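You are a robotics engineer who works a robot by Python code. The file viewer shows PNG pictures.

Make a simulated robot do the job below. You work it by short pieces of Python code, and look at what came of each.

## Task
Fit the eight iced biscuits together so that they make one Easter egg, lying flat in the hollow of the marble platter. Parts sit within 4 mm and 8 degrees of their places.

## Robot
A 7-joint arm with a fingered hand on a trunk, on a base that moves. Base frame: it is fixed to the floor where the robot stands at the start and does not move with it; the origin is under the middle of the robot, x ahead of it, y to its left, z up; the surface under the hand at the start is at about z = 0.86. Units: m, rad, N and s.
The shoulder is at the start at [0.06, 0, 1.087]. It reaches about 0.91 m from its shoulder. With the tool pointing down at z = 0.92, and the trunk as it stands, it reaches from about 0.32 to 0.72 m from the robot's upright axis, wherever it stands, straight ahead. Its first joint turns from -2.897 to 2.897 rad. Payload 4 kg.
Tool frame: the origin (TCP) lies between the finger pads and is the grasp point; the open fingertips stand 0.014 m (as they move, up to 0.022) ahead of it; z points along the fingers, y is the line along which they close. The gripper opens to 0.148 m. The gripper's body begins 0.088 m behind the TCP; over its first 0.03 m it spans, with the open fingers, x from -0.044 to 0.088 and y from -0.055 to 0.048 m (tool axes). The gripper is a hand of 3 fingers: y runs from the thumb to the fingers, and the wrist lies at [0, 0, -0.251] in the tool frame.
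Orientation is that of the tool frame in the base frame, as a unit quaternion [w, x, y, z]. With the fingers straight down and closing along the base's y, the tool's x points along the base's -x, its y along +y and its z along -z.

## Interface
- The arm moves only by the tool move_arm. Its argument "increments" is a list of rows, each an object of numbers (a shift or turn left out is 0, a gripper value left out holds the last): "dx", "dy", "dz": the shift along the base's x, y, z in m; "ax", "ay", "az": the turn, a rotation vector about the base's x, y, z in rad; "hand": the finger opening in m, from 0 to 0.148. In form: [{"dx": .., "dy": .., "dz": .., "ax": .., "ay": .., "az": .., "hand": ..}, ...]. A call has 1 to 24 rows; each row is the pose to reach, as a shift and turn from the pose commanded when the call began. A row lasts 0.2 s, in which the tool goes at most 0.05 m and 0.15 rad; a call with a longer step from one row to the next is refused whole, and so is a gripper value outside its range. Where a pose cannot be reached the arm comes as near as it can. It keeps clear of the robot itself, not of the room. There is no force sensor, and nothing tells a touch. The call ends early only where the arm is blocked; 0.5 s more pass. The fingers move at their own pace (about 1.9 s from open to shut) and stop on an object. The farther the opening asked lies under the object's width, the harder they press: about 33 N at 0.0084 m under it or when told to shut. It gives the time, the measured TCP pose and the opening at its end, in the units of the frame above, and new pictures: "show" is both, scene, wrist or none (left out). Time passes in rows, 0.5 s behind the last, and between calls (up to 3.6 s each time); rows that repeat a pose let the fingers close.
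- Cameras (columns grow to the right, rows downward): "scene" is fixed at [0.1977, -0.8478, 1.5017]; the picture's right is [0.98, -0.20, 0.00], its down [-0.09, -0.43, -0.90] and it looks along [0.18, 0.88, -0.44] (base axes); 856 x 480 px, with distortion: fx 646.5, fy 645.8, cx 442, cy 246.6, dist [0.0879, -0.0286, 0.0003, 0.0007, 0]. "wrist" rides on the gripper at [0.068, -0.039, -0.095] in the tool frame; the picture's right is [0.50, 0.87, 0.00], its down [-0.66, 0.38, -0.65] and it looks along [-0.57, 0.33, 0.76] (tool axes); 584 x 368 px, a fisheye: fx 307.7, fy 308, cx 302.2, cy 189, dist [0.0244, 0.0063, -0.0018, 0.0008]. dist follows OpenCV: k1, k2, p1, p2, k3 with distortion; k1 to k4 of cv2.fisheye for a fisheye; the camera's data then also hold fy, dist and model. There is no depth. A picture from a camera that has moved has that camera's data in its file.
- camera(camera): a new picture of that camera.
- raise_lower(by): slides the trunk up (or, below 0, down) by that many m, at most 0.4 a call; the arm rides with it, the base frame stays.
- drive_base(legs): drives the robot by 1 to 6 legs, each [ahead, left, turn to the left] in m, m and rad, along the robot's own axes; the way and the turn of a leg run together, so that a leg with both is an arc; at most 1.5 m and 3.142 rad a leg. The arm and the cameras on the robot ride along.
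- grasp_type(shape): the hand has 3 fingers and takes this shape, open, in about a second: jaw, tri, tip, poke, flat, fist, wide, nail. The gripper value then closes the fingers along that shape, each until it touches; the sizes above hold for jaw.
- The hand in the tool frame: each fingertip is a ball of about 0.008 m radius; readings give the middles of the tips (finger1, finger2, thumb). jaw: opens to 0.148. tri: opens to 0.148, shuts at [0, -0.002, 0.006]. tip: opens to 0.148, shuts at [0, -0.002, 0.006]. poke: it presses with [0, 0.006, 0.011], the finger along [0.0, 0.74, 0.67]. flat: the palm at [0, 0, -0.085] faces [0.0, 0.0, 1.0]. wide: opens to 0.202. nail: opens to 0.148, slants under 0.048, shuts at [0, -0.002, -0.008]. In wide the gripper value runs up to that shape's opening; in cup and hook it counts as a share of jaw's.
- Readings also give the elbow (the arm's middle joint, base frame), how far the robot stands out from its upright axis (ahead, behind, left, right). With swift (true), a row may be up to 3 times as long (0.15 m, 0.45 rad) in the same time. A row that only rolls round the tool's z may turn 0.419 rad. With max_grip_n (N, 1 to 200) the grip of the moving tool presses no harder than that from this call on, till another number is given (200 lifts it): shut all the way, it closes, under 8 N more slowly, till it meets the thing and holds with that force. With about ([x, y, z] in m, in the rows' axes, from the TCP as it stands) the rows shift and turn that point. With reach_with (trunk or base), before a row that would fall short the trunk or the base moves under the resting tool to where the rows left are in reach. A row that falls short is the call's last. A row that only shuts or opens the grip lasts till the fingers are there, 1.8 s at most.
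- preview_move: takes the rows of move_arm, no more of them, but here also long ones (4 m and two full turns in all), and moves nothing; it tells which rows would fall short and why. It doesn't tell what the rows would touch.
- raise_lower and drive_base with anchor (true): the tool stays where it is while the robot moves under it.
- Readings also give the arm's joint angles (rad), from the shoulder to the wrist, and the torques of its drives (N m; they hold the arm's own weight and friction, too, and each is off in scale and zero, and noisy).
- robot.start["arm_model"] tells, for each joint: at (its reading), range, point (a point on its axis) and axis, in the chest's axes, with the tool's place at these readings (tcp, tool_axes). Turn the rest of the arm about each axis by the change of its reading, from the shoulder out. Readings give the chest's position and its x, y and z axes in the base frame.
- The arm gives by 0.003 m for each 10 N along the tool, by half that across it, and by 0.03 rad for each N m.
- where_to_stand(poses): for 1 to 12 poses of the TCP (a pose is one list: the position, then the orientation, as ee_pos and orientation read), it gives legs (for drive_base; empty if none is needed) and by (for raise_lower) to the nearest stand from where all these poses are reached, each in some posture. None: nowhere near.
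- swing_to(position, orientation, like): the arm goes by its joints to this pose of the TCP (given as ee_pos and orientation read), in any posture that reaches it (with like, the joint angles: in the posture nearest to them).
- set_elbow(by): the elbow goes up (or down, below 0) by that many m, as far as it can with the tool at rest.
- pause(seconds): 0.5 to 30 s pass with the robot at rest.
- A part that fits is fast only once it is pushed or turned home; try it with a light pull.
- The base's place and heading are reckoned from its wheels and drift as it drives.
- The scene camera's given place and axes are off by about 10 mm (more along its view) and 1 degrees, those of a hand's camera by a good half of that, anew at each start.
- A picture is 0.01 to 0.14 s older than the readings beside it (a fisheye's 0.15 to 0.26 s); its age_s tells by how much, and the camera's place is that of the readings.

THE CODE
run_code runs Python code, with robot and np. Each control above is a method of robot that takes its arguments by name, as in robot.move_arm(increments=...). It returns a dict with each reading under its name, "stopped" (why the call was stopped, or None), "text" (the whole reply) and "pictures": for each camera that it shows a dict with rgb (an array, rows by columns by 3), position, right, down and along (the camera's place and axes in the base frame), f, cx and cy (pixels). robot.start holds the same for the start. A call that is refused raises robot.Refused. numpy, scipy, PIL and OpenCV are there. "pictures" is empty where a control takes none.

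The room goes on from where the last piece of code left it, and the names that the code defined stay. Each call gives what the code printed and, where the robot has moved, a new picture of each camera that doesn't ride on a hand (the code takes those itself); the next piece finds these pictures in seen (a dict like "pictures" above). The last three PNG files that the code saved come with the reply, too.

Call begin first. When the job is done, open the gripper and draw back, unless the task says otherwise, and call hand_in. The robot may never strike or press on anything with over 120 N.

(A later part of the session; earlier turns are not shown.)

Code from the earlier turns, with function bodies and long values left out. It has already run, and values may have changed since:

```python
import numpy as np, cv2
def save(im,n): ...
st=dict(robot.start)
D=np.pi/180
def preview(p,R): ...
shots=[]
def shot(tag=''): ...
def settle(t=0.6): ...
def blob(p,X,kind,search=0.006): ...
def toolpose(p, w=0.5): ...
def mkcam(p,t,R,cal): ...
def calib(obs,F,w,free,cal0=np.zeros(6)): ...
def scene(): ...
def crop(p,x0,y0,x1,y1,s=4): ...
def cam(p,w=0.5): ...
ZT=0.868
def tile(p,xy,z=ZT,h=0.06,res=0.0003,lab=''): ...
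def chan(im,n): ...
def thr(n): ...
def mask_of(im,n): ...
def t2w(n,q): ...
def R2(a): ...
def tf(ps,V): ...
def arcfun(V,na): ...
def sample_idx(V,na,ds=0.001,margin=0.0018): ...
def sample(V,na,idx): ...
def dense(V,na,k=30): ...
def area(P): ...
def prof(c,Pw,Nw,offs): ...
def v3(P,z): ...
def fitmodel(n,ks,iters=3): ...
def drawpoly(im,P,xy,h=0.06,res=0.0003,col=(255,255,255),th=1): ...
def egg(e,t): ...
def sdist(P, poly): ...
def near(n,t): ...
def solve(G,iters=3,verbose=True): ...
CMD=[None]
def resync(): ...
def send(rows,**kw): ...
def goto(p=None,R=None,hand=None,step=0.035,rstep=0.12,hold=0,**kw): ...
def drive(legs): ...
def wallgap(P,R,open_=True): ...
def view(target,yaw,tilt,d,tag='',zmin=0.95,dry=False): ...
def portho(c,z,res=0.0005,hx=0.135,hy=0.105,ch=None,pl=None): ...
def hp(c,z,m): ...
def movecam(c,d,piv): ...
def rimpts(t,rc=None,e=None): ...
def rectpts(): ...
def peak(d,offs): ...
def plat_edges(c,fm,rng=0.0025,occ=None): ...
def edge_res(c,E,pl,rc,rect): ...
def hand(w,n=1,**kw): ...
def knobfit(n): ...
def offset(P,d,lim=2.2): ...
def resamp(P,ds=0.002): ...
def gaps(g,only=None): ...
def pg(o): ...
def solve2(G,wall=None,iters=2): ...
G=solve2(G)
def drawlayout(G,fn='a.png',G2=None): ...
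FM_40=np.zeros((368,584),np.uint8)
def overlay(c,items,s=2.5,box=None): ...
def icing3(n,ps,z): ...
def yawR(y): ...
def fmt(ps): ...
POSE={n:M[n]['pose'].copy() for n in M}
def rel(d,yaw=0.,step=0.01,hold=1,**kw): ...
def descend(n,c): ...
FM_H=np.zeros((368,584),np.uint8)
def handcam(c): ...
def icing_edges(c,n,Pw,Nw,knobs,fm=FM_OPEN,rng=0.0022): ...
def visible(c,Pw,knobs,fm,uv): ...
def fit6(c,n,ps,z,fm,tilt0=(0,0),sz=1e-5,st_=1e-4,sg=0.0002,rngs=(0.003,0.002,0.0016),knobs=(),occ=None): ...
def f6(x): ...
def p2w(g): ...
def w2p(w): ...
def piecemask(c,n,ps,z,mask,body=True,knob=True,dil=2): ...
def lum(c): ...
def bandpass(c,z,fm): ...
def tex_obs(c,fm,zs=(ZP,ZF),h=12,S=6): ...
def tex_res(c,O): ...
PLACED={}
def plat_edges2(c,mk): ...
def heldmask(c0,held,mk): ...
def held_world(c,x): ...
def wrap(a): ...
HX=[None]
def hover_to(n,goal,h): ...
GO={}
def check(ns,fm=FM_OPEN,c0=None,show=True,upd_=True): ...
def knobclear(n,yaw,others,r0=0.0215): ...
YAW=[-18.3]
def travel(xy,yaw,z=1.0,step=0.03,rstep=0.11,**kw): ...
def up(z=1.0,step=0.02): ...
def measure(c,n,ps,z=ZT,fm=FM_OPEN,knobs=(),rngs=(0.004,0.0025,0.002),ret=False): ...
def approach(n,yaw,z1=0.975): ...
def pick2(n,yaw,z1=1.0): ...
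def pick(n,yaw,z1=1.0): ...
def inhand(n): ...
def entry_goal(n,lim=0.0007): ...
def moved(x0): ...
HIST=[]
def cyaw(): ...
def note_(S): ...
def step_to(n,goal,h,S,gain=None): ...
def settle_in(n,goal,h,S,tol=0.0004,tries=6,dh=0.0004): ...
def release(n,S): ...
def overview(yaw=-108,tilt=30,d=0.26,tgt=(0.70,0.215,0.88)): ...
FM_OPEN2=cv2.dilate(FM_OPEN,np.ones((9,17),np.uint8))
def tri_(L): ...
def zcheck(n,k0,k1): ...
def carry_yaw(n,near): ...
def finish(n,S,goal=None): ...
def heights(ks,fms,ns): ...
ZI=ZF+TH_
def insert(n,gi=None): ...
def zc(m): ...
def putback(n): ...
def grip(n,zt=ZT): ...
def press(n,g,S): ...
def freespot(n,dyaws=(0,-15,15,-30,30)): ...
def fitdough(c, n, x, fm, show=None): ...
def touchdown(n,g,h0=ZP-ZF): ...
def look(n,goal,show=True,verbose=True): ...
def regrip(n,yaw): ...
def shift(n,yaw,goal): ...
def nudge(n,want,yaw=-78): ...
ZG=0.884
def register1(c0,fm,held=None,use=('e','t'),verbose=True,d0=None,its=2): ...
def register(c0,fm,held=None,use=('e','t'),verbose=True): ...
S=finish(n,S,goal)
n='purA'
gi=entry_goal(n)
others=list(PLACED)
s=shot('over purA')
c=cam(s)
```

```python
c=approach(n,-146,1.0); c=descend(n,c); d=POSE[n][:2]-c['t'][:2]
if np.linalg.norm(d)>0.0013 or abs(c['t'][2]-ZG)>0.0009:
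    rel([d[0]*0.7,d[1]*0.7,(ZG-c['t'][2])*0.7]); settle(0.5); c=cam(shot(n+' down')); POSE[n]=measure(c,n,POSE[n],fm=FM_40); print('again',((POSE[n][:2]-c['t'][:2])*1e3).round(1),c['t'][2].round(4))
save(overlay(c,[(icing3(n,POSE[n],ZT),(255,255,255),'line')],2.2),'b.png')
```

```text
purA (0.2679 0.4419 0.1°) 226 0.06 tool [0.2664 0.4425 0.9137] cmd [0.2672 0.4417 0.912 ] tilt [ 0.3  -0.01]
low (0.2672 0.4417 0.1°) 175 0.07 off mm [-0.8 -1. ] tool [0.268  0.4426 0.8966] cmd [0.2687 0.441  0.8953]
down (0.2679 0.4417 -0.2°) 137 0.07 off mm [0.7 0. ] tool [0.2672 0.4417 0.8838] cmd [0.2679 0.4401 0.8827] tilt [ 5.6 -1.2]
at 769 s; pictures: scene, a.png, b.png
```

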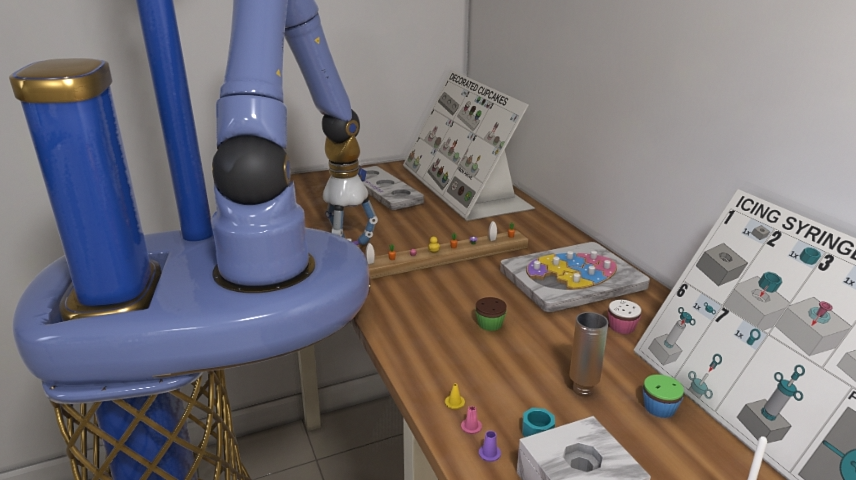

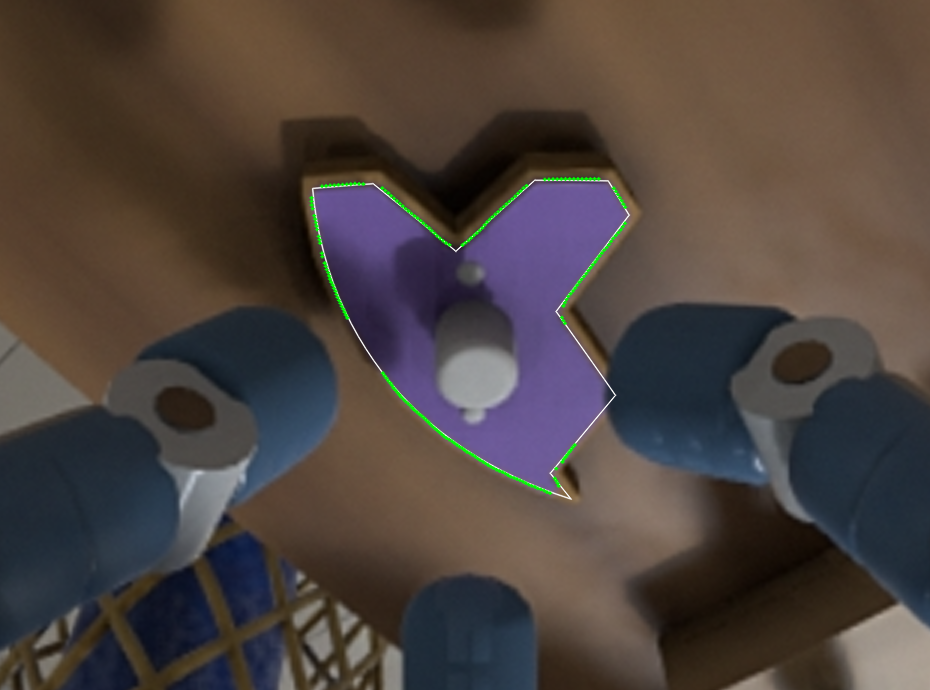

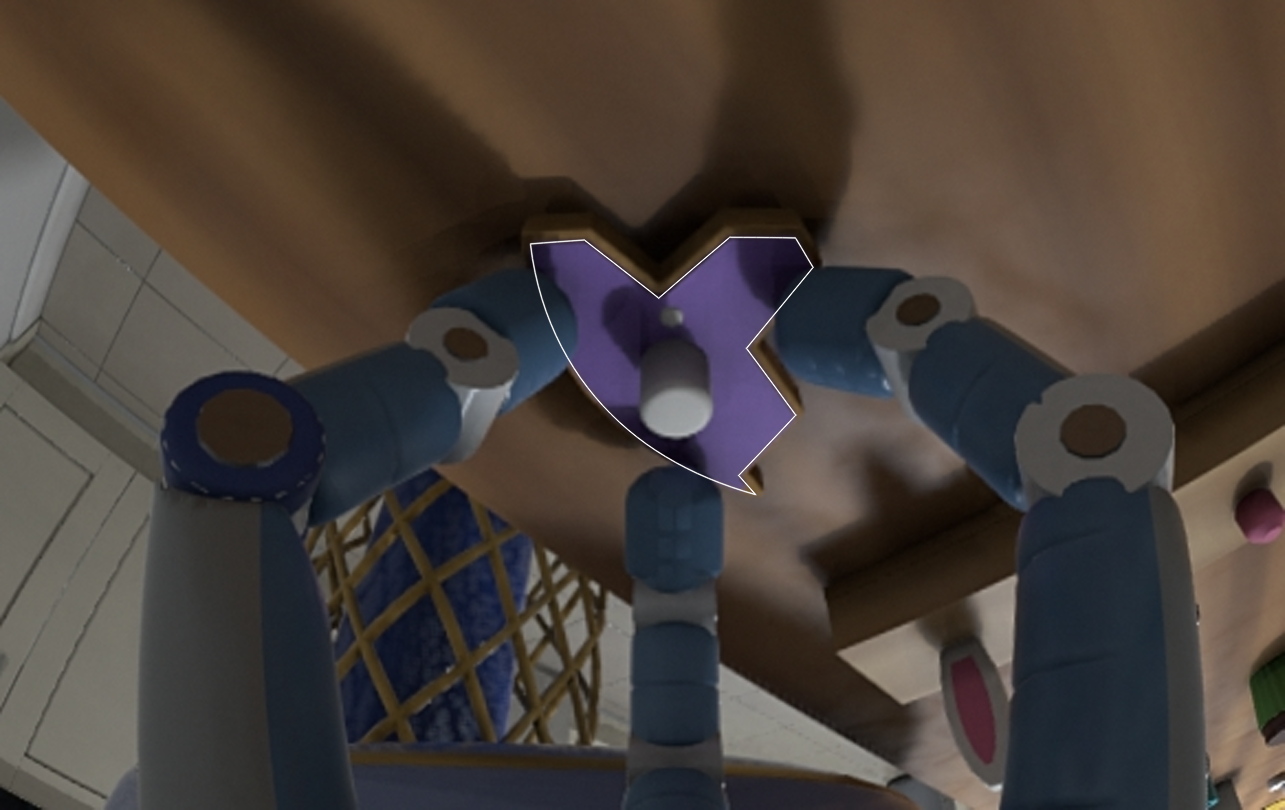

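```python
grip(n); zc(n)
```

```text
0.031 0.0303 [[0.0211, 0.0121, 0.0061], [-0.0216, 0.0121, 0.0057], [-0.0002, -0.0233, 0.0061]]
   0.025 0.025 [[0.0185, 0.0106, 0.0077], [-0.0189, 0.0107, 0.006], [-0.0001, -0.022, 0.006]]
   0.02 0.0204 [[0.0103, 0.0062, 0.0022], [-0.0088, 0.0068, 0.0022], [-0.0002, -0.0134, 0.004]]
   0.015 0.0204 [[0.0094, 0.0054, 0.002], [-0.009, 0.0057, 0.0027], [0.0005, -0.014, 0.0031]]
   0.01 0.0203 [[0.0094, 0.0054, 0.002], [-0.009, 0.0057, 0.0027], [0.0002, -0.0129, 0.0034]]
z [0.8838 0.8839 0.8846 0.8833 0.8832 0.8832 0.8832] 0.0203 [[0.0094, 0.0054, 0.002], [-0.009, 0.0057, 0.0027], [0.0002, -0.0129, 0.0034]]
gripped xy(0.19 -0.96) yaw 142.10 z -15.52 tilt(0.00 -0.00) grow 0.25 120 0.09
lifted  xy(-0.15 -1.37) yaw 142.56 z -15.52 tilt(0.00 -0.00) grow 0.16 121 0.09
  free  xy(-0.19 -1.38) yaw 142.73 z -14.96 tilt(1.22 -0.93) grow 0.14
311 purA hover 0.0404 read z -46.30/-45.10 xy(-1.04 1.02) yaw 146.03 z -45.00 tilt(-0.04 0.04) grow 0.09 237 sd z 0.66
312 purA low 0.0404 read z -28.70/-28.55 xy(0.91 0.06) yaw 146.03 z -28.00 tilt(-0.02 0.03) grow 0.09 178 sd z 0.62
313 purA down 0.0404 read z -16.10/-15.49 xy(-0.93 0.03) yaw 145.73 z -15.16 tilt(-0.05 -0.01) grow 0.06 137 sd z 0.57
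314 close 0.0303 read z -16.20/-15.56 xy(-0.71 -2.08) yaw 145.13 z -15.41 tilt(-0.03 -0.00) grow 0.01 91 sd z 0.67
315 close 0.025 read z -16.60/-16.54 xy(-0.45 -0.87) yaw 143.94 z -15.98 tilt(-0.01 -0.01) grow 0.03 91 sd z 0.67
316 close 0.0204 read z -15.70/-14.88 xy(-0.60 -1.21) yaw 142.33 z -14.19 tilt(0.07 -0.03) grow 0.08 121 sd z 0.67
317 close 0.0204 read z -15.60/-14.88 xy(-0.56 -1.53) yaw 141.96 z -14.30 tilt(0.06 -0.03) grow 0.09 121 sd z 0.66
318 close 0.0203 read z -15.60/-14.88 xy(-0.62 -1.51) yaw 141.81 z -14.15 tilt(0.06 -0.03) grow 0.06 121 sd z 0.68
319 closed 0.0203 read z -15.60/-14.88 xy(-0.64 -1.52) yaw 141.82 z -14.10 tilt(0.06 -0.02) grow 0.05 121 sd z 0.68
at 777 s; pictures: scene, b.png
```

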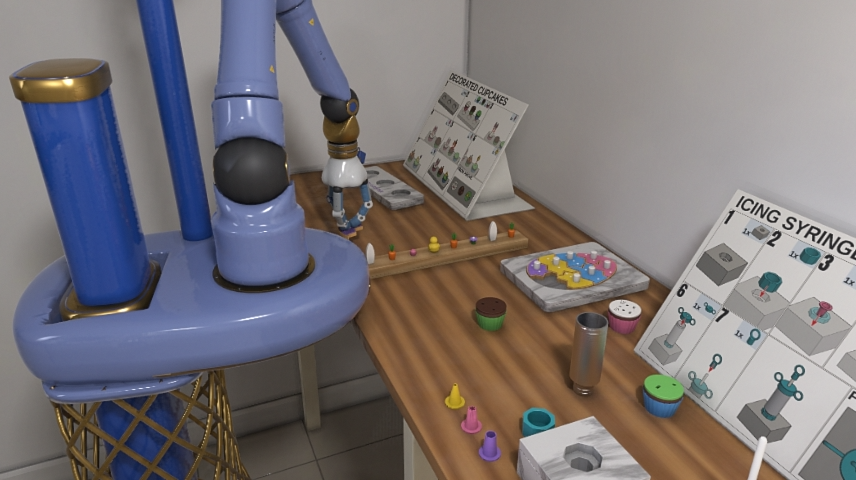

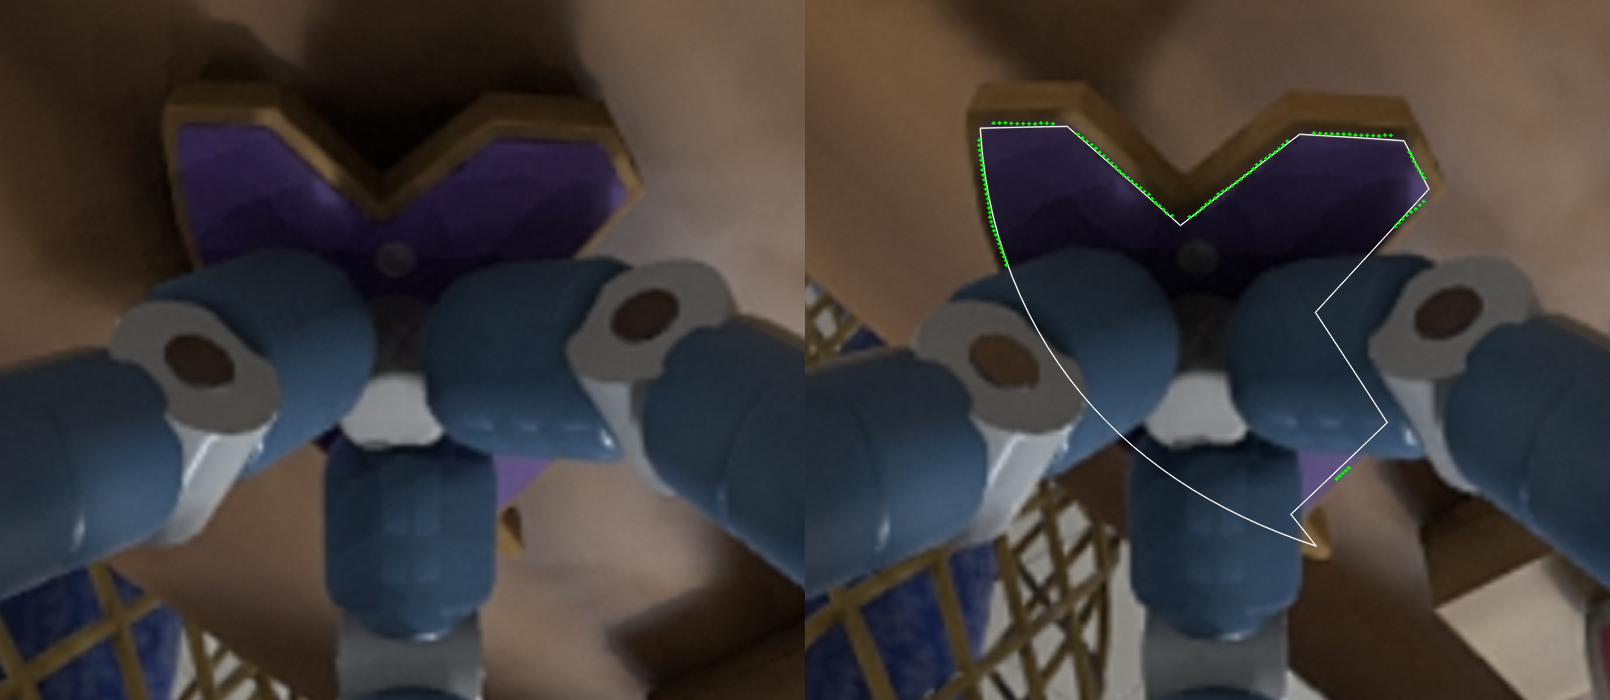

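```python
HX[0][3]=-0.0150
up(1.0)
cy=carry_yaw(n,-110); print(cy, knobclear(n,cy,list(PLACED)))
travel((0.46,0.34),-128,1.0,step=0.025,rstep=0.09)
w=p2w(gi)
travel(w[:2],cy,0.98,step=0.025,rstep=0.09)
settle(0.5); inhand(n)
hover_to(n,gi,0.019); YAW[0]=cy
HIST.clear()
S=look(n,gi)
cc,o=check(['purB','yelA','yelB'],heldmask(cam(shots[-1]),(n,HX[0]),FM_H.copy()),c0=cam(shots[-1]),show=False,upd_=False)
```

```text
-106.10800995091226 0.018348802142304263
xy(-0.78 -1.50) yaw 141.26 z -15.00 tilt(0.00 0.00) grow 0.08 118 | free xy(-0.40 -1.10) yaw 142.15 z -14.73 tilt(2.94 -1.31) grow 0.19
hover [0.6321 0.1876 0.9167] -104.8 wall 0.153 every row is in reach

  reg 55 99 [-0.92 -0.27 -0.05 -0.15  0.67 -0.8 ]
  hand(-0.68 -1.38 141.58) dough(0.14 0.41 0.39 n65) | err (0.95 -2.27) -0.65 deg | h 19.72 | gaps {'yelA': 1.7, 'yelB': 1.2, 'purB': -0.5, 'wall': 0.7}
   purB off goal (1.05 0.52) -0.65 deg n 172 mad 0.05 grow 0.28
   yelA off goal (1.58 0.02) -0.09 deg n 249 mad 0.09 grow 0.09
   yelB off goal (2.29 -0.09) 0.60 deg n 119 mad 0.06 grow 0.16
at 786 s; pictures: scene, a.png
```

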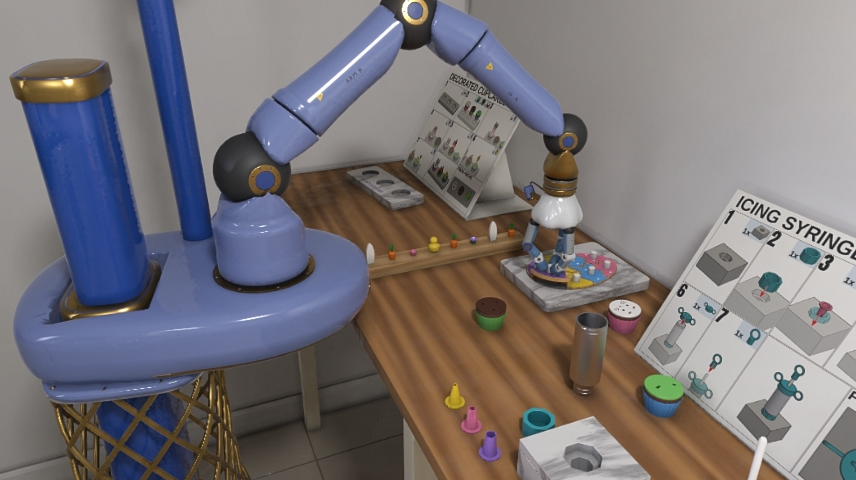

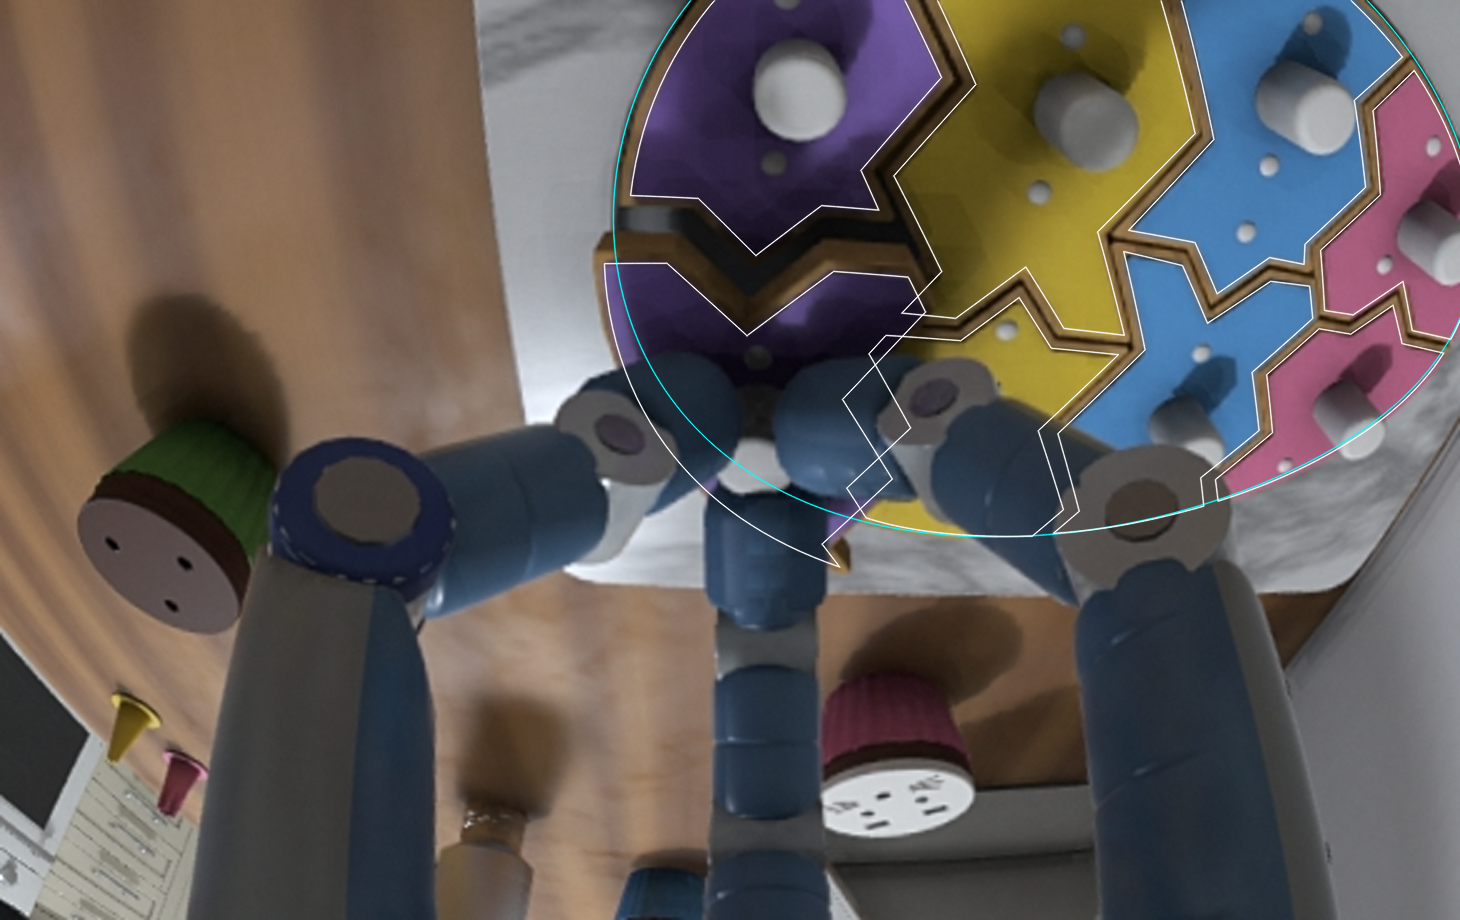

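```python
gi2=gi+np.array([0,0,-0.3*D])
S,ok=insert(n,gi2); print(ok)
```

```text
hand(-0.68 -1.39 141.54) dough(0.14 0.37 0.37 n65) | err (0.99 -2.25) -0.91 deg | h 19.77 | gaps {'yelA': 1.7, 'yelB': 1.2, 'purB': -0.5, 'wall': 0.7}
cmd [ 0.99 -2.25 -6.27] -0.91  hand(-0.64 -1.36 141.53) dough(0.12 0.33 0.38 n59) | err (-0.12 0.84) 0.16 deg | h 12.57 | gaps {'yelA': 1.3, 'yelB': 2.2, 'purB': 2.5, 'wall': 0.6}
cmd [-0.12  0.84 -0.77] 0.16  hand(-0.65 -1.38 141.51) dough(0.16 0.32 0.31 n61) | err (-0.25 0.73) 0.19 deg | h 12.31 | gaps {'yelA': 1.2, 'yelB': 2.1, 'purB': 2.5, 'wall': 0.7}
cmd [-0.14  0.42 -1.79] 0.11  hand(-0.66 -1.34 141.57) dough(0.16 0.30 0.21 n63) | err (0.47 -0.18) 0.18 deg | h 9.99 | gaps {'yelA': 2.2, 'yelB': 2.7, 'purB': 1.4, 'wall': 1.4}
cmd [ 0.2  -0.08 -3.16] 0.08  hand(-0.60 -1.38 141.42)  | err (-0.47 -0.07) -0.06 deg | h 6.32 | gaps {'yelA': 1.5, 'yelB': 2.0, 'purB': 1.8, 'wall': 1.7}
cmd [-0.17 -0.02 -2.25] -0.02  hand(-0.60 -1.35 141.46)  | err (0.36 -0.32) -0.12 deg | h 4.03 | gaps {'yelA': 2.4, 'yelB': 2.4, 'purB': 1.4, 'wall': 1.4}
cmd [ 0.12 -0.11 -2.14] -0.04  hand(-0.50 -1.31 141.56)  | err (0.19 -0.27) -0.22 deg | h 1.66 | gaps {'yelA': 2.2, 'yelB': 2.3, 'purB': 1.5, 'wall': 1.5}
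True
at 794 s; pictures: scene, a.png
```

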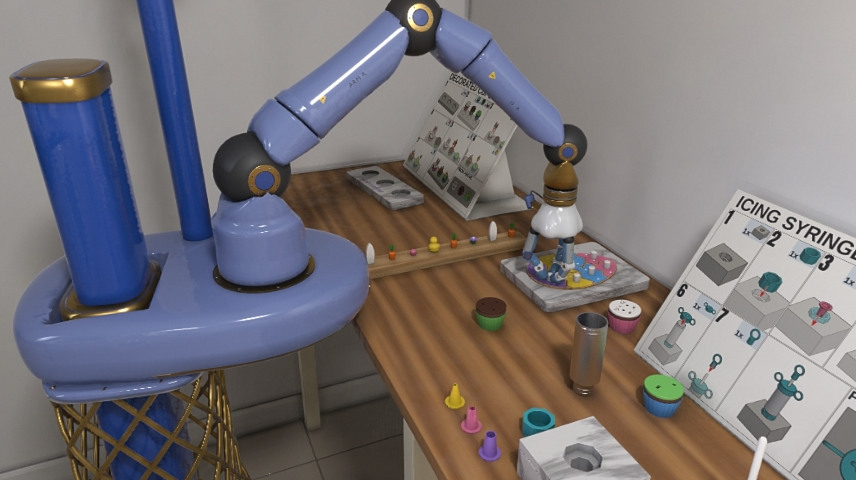

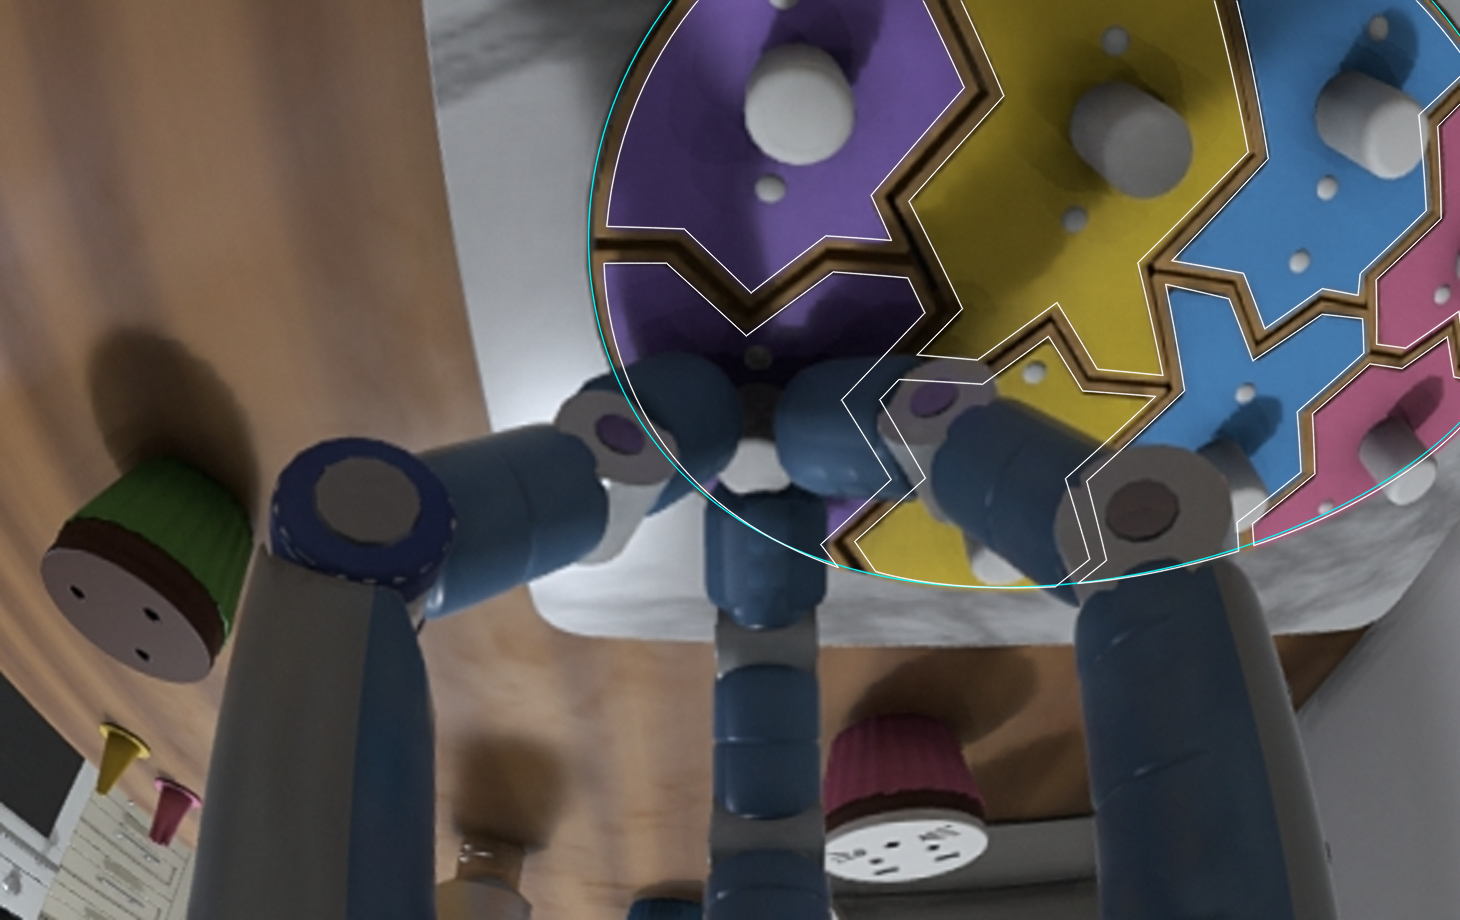

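```python
goal=GO[n]+np.array([0.0008,0.0003,-0.2*D])
S=step_to(n,goal,0.0003,S)
S=settle_in(n,goal,0.0004,S,tol=0.0007,tries=3)
print(((S[1]-GO[n])[:2]*1e3).round(2),(S[2]-ZI)*1e3)
if abs(S[2]-ZI)<0.0013:
    r=release(n,S)
```

```text
cmd [ 0.22  0.11 -1.7 ] -0.02  hand(-0.36 -1.28 142.32)  | err (0.27 -0.08) -0.93 deg | h 0.87 | gaps {'yelA': 2.4, 'yelB': 2.0, 'purB': 1.3, 'wall': 1.2}
cmd [ 0.11 -0.07  0.39] -0.31  hand(-0.38 -1.33 142.84)  | err (0.10 -0.05) -0.97 deg | h 0.82 | gaps {'yelA': 2.3, 'yelB': 1.9, 'purB': 1.5, 'wall': 1.4}
cmd [-0.02 -0.02 -0.66] -0.12  hand(-0.35 -1.31 142.81)  | err (0.09 -0.02) -0.95 deg | h 0.83 | gaps {'yelA': 2.3, 'yelB': 1.9, 'purB': 1.5, 'wall': 1.4}
cmd [-0.01  0.    0.58] -0.03  hand(-0.37 -1.32 142.82)  | err (0.09 -0.03) -0.96 deg | h 0.81 | gaps {'yelA': 2.3, 'yelB': 1.9, 'purB': 1.5, 'wall': 1.4}
[0.72 0.34] 0.8106876488566117
   pinkB off goal (0.98 -0.61) 0.06 deg n 135 mad 0.06 grow 0.27
   pinkA off goal (0.26 -0.49) -0.25 deg n 215 mad 0.15 grow -0.09
   bluA off goal (1.64 -0.04) 0.17 deg n 185 mad 0.08 grow 0.26
   bluB off goal (1.15 -0.58) -0.12 deg n 174 mad 0.09 grow 0.38
   yelA off goal (1.58 -0.08) 0.12 deg n 250 mad 0.08 grow 0.03
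   yelB off goal (2.14 0.14) 0.43 deg n 110 mad 0.06 grow 0.07
   purB off goal (0.98 0.48) -0.36 deg n 155 mad 0.05 grow 0.26
   purA off goal (1.39 -0.73) 1.39 deg n 274 mad 0.09 grow 0.32
{'pinkB-wall': -0.1, 'pinkB-pinkA': 0.87, 'pinkB-bluA': 0.45, 'pinkA-wall': 0.95, 'pinkA-bluA': 0.18, 'pinkA-bluB': 0.38, 'bluA-wall': 0.04, 'bluA-bluB': 0.71, 'bluA-yelA': 0.59, 'bluA-yelB': 0.62, 'bluB-wall': 1.04, 'bluB-yelA': 0.69, 'yelA-wall': 1.09, 'yelA-yelB': 1.3, 'yelA-purB': 1.68, 'yelA-purA': 1.55, 'yelB-wall': 0.85, 'yelB-purA': 1.4, 'purB-wall': 1.22, 'purB-purA': 2.24, 'purA-wall': 1.76}
at 803 s; pictures: scene, a.png
```

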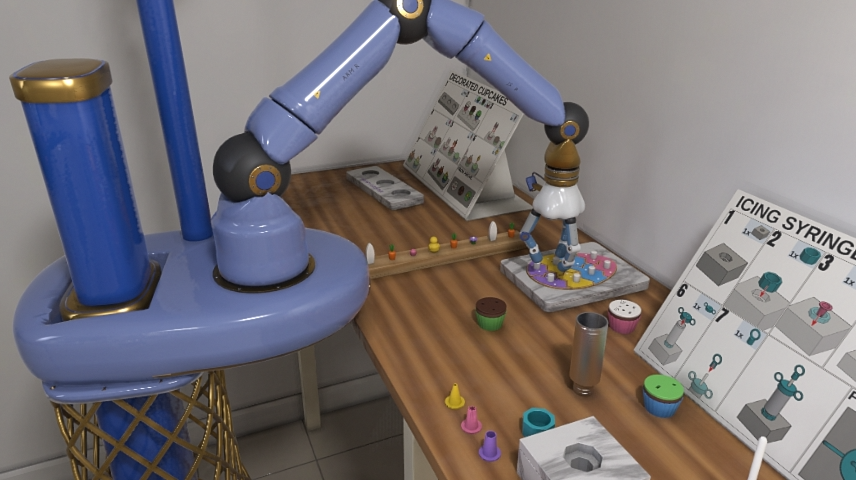

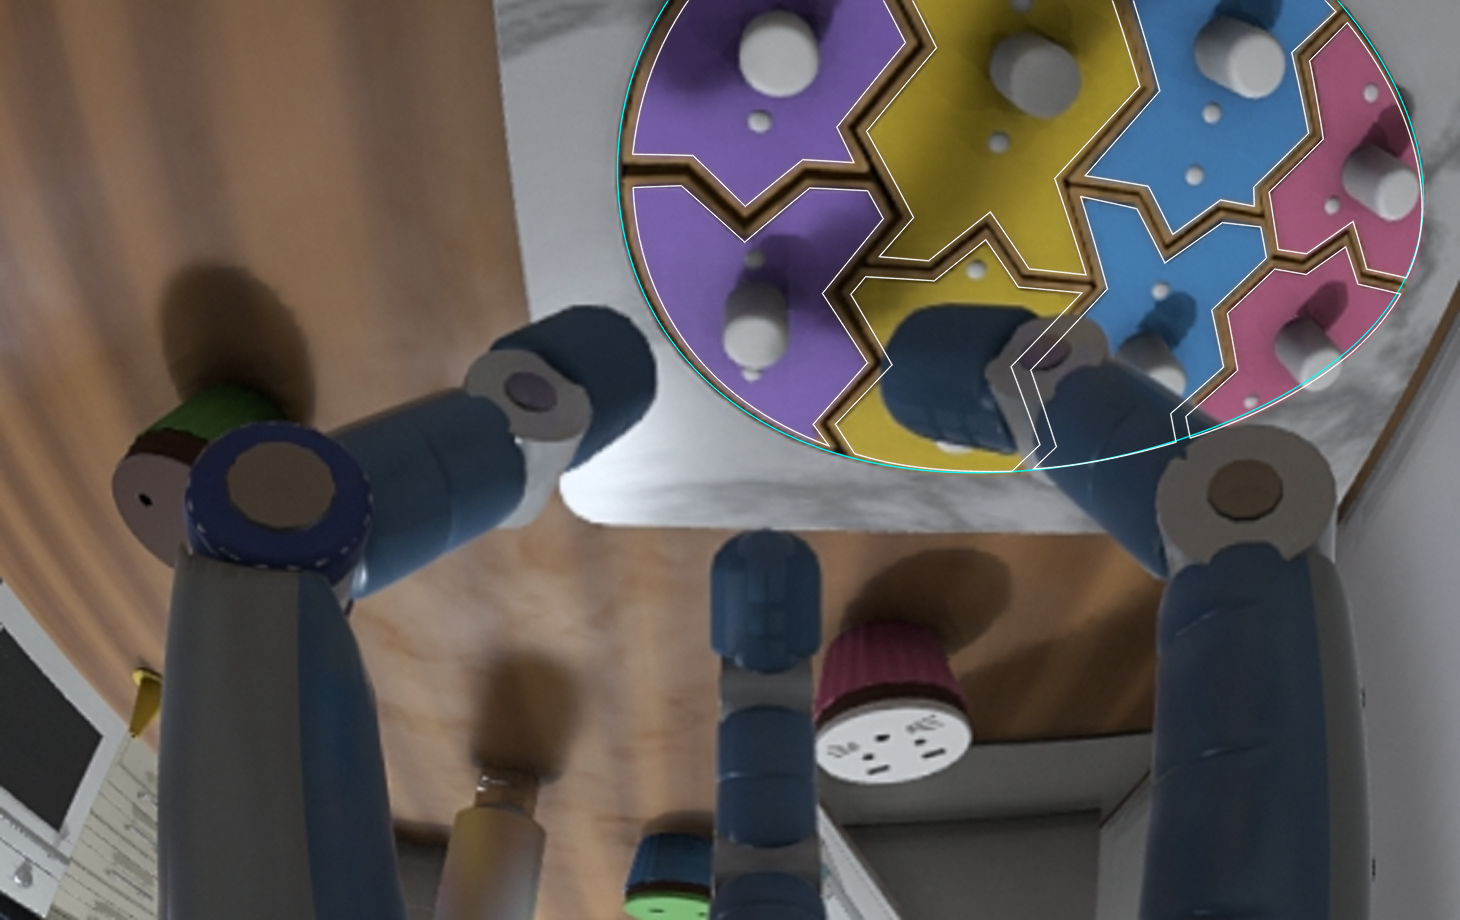

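```python
k_rel=len(shots)-1
up(0.97)
c=overview(tgt=(0.69,0.215,0.88))
k_ov=len(shots)-1
for m in PLACED:
    d=PLACED[m]-G[m]; print(m,'from nominal (%.2f %.2f) |%.2f| mm %.2f deg'%(d[0]*1e3,d[1]*1e3,np.linalg.norm(d[:2])*1e3,wrap(d[2])/D))
heights([k_rel,k_ov],[FM_40,FM_OPEN2],list(PLACED))
```

```text
pinkB off goal (0.19 -0.21) 0.11 deg n 258 mad 0.07 grow -0.05
   pinkA off goal (0.02 -0.68) -0.19 deg n 239 mad 0.13 grow -0.06
   bluA off goal (1.25 0.18) 0.07 deg n 347 mad 0.12 grow 0.23
   bluB off goal (0.55 -0.45) 0.18 deg n 252 mad 0.06 grow 0.23
   yelA off goal (1.52 0.11) 0.16 deg n 394 mad 0.14 grow 0.07
   yelB off goal (2.26 0.30) 0.48 deg n 257 mad 0.11 grow 0.09
   purB off goal (0.90 0.71) -0.30 deg n 280 mad 0.07 grow 0.08
   purA off goal (1.27 -0.47) 1.27 deg n 263 mad 0.08 grow 0.09
{'pinkB-wall': 0.77, 'pinkB-pinkA': 0.87, 'pinkB-bluA': 0.25, 'pinkA-wall': 1.16, 'pinkA-bluA': 0.09, 'pinkA-bluB': 0.37, 'bluA-wall': 0.38, 'bluA-bluB': 0.43, 'bluA-yelA': 0.32, 'bluA-yelB': 0.16, 'bluB-wall': 1.09, 'bluB-yelA': 0.19, 'yelA-wall': 0.89, 'yelA-yelB': 1.24, 'yelA-purB': 1.67, 'yelA-purA': 1.63, 'yelB-wall': 1.02, 'yelB-purA': 1.71, 'purB-wall': 0.95, 'purB-purA': 2.23, 'purA-wall': 1.71}
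pinkB from nominal (0.48 -0.48) |0.68| mm 0.11 deg
pinkA from nominal (0.33 -0.42) |0.53| mm -0.19 deg
bluA from nominal (1.35 -0.21) |1.37| mm 0.07 deg
bluB from nominal (0.66 -0.07) |0.67| mm 0.18 deg
yelA from nominal (1.51 0.51) |1.59| mm 0.16 deg
yelB from nominal (2.21 -0.10) |2.21| mm 0.48 deg
purB from nominal (0.59 0.97) |1.13| mm -0.30 deg
purA from nominal (0.93 -0.68) |1.16| mm 1.27 deg
pinkB z-ZI 1.20 off [-0.16  0.07]
pinkA z-ZI 0.29 off [-0.04 -0.54]
bluA z-ZI 0.72 off [1.17 0.39]
bluB z-ZI 1.13 off [ 0.44 -0.46]
yelA z-ZI 0.25 off [1.52 0.04]
yelB z-ZI -0.03 off [2.2  0.21]
purB z-ZI 0.55 off [1.   0.66]
purA z-ZI 1.08 off [ 1.52 -0.21]
at 810 s; pictures: scene, a.png, b.png
```

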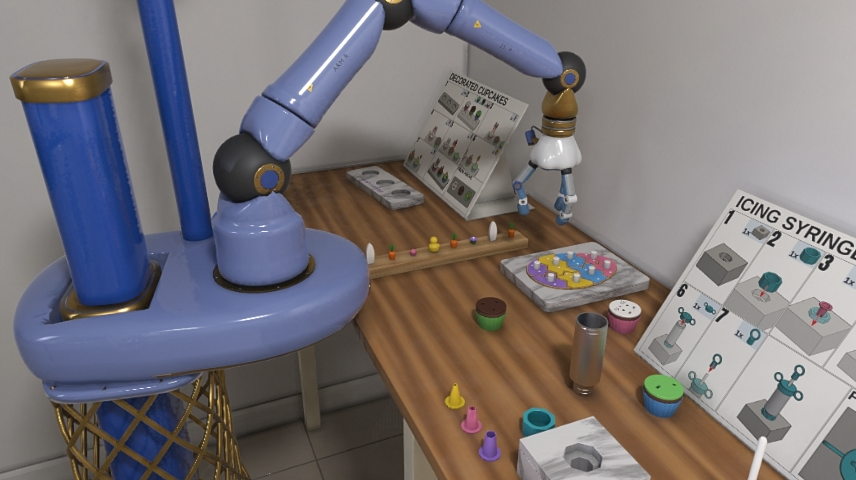

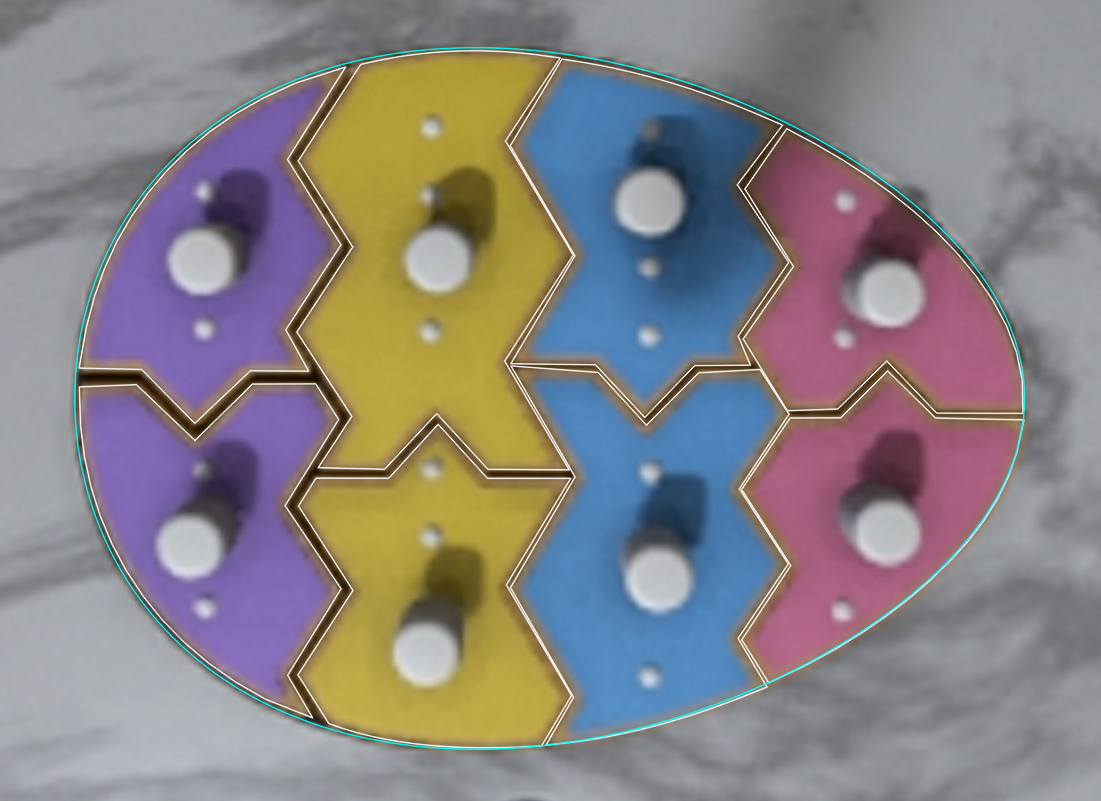

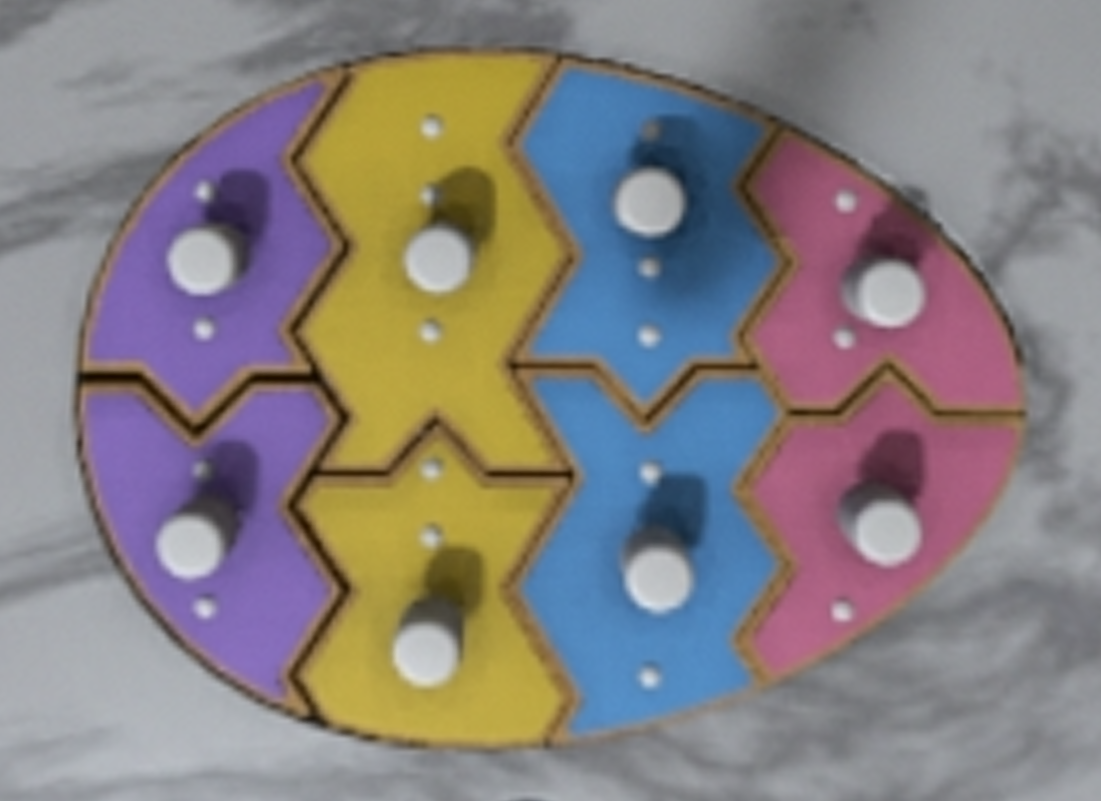

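```python
P=np.array([0.675,0.225,0.985]); R=yawR(-20)
print(wallgap(P,R,True), preview(P,R)[:30])
travel((0.64,0.225),-20,1.0,hand=0.04); hand(0.14,1)
goto(P,R,step=0.015); settle(0.6); s=shot('side'); k_s=len(shots)-1
heights([k_ov,k_s,k_rel],[FM_OPEN2,FM_OPEN2,FM_40],list(PLACED))
c=register(cam(s),FM_OPEN2)
save(overlay(c,[],2.6),'a.png')
goto([0.60,0.225,1.04],R,hand=0.10)
```

```text
0.0717685500404658 every row is in reach
fingerti
pinkB z-ZI 1.00 off [-0.11 -0.  ]
pinkA z-ZI 1.05 off [-0.32 -0.32]
bluA z-ZI 0.60 off [1.19 0.32]
bluB z-ZI 0.74 off [ 0.5  -0.51]
yelA z-ZI 0.25 off [1.49 0.07]
yelB z-ZI 0.14 off [2.21 0.29]
purB z-ZI 0.35 off [0.96 0.64]
purA z-ZI 0.74 off [ 1.45 -0.36]
  reg 171 335 [-0.66 -0.66  0.58  1.4   0.37  1.25]
at 817 s; pictures: scene, a.png
```

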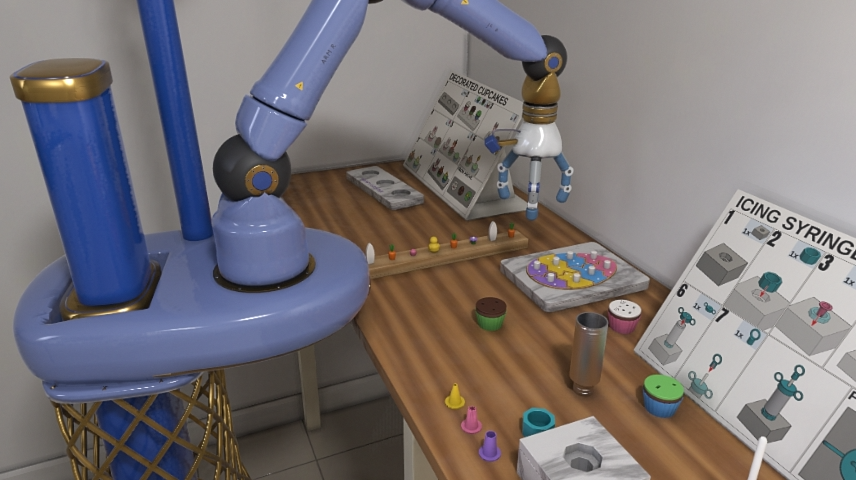

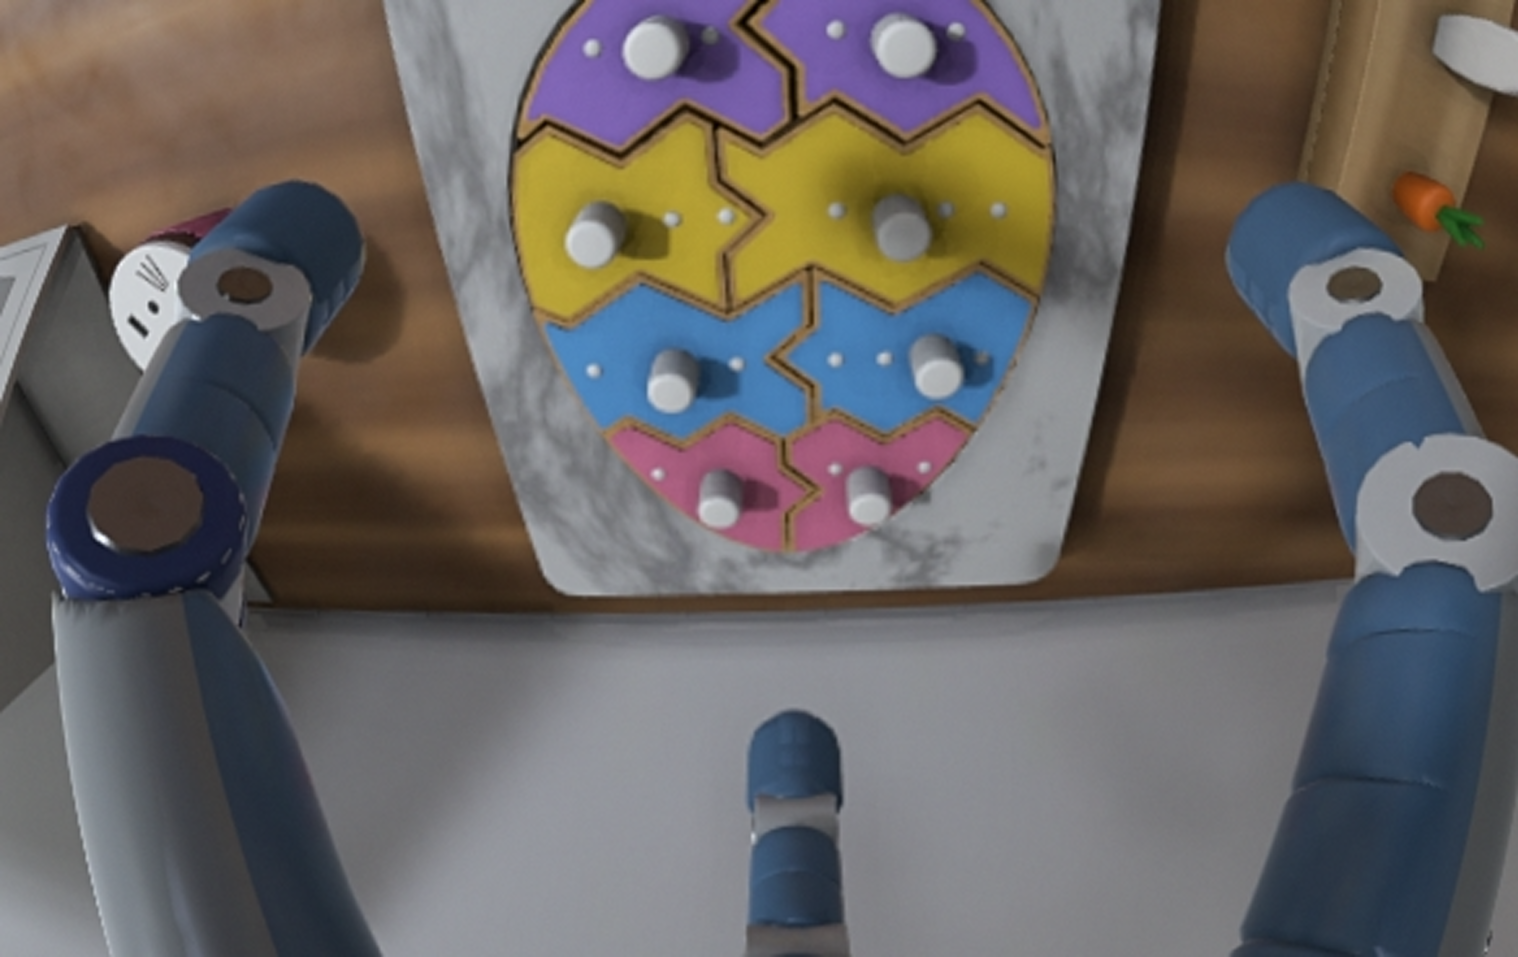

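```python
P=np.array([0.50,0.20,1.10]); R=yawR(-60)
print(preview(P,R)[:30])
travel(P[:2],-60,P[2]); hand(0.148,2); settle(2.0)
print(st['ee_pos'] if 'ee_pos' in st else st.keys(), st['grip_width'])
r=robot.camera(camera='scene'); now=r['pictures']['scene']['rgb']; was=robot.start['pictures']['scene']['rgb']
f=lambda im: cv2.resize(np.ascontiguousarray(im[60:480,280:856]),None,fx=1.6,fy=1.6,interpolation=cv2.INTER_CUBIC)
save(np.hstack([f(was),f(now)]),'a.png')
d=np.abs(cv2.GaussianBlur(now.astype(np.float32),(0,0),0.8)-cv2.GaussianBlur(was.astype(np.float32),(0,0),0.8)).max(2)
save(cv2.resize(np.dstack([np.clip(d*3,0,255).astype(np.uint8)]*3),None,fx=1.6,fy=1.6),'b.png')
```

```text
every row is in reach
fingerti
[0.4984, 0.2019, 1.0998] 0.148
at 823 s; pictures: scene, a.png, b.png
```

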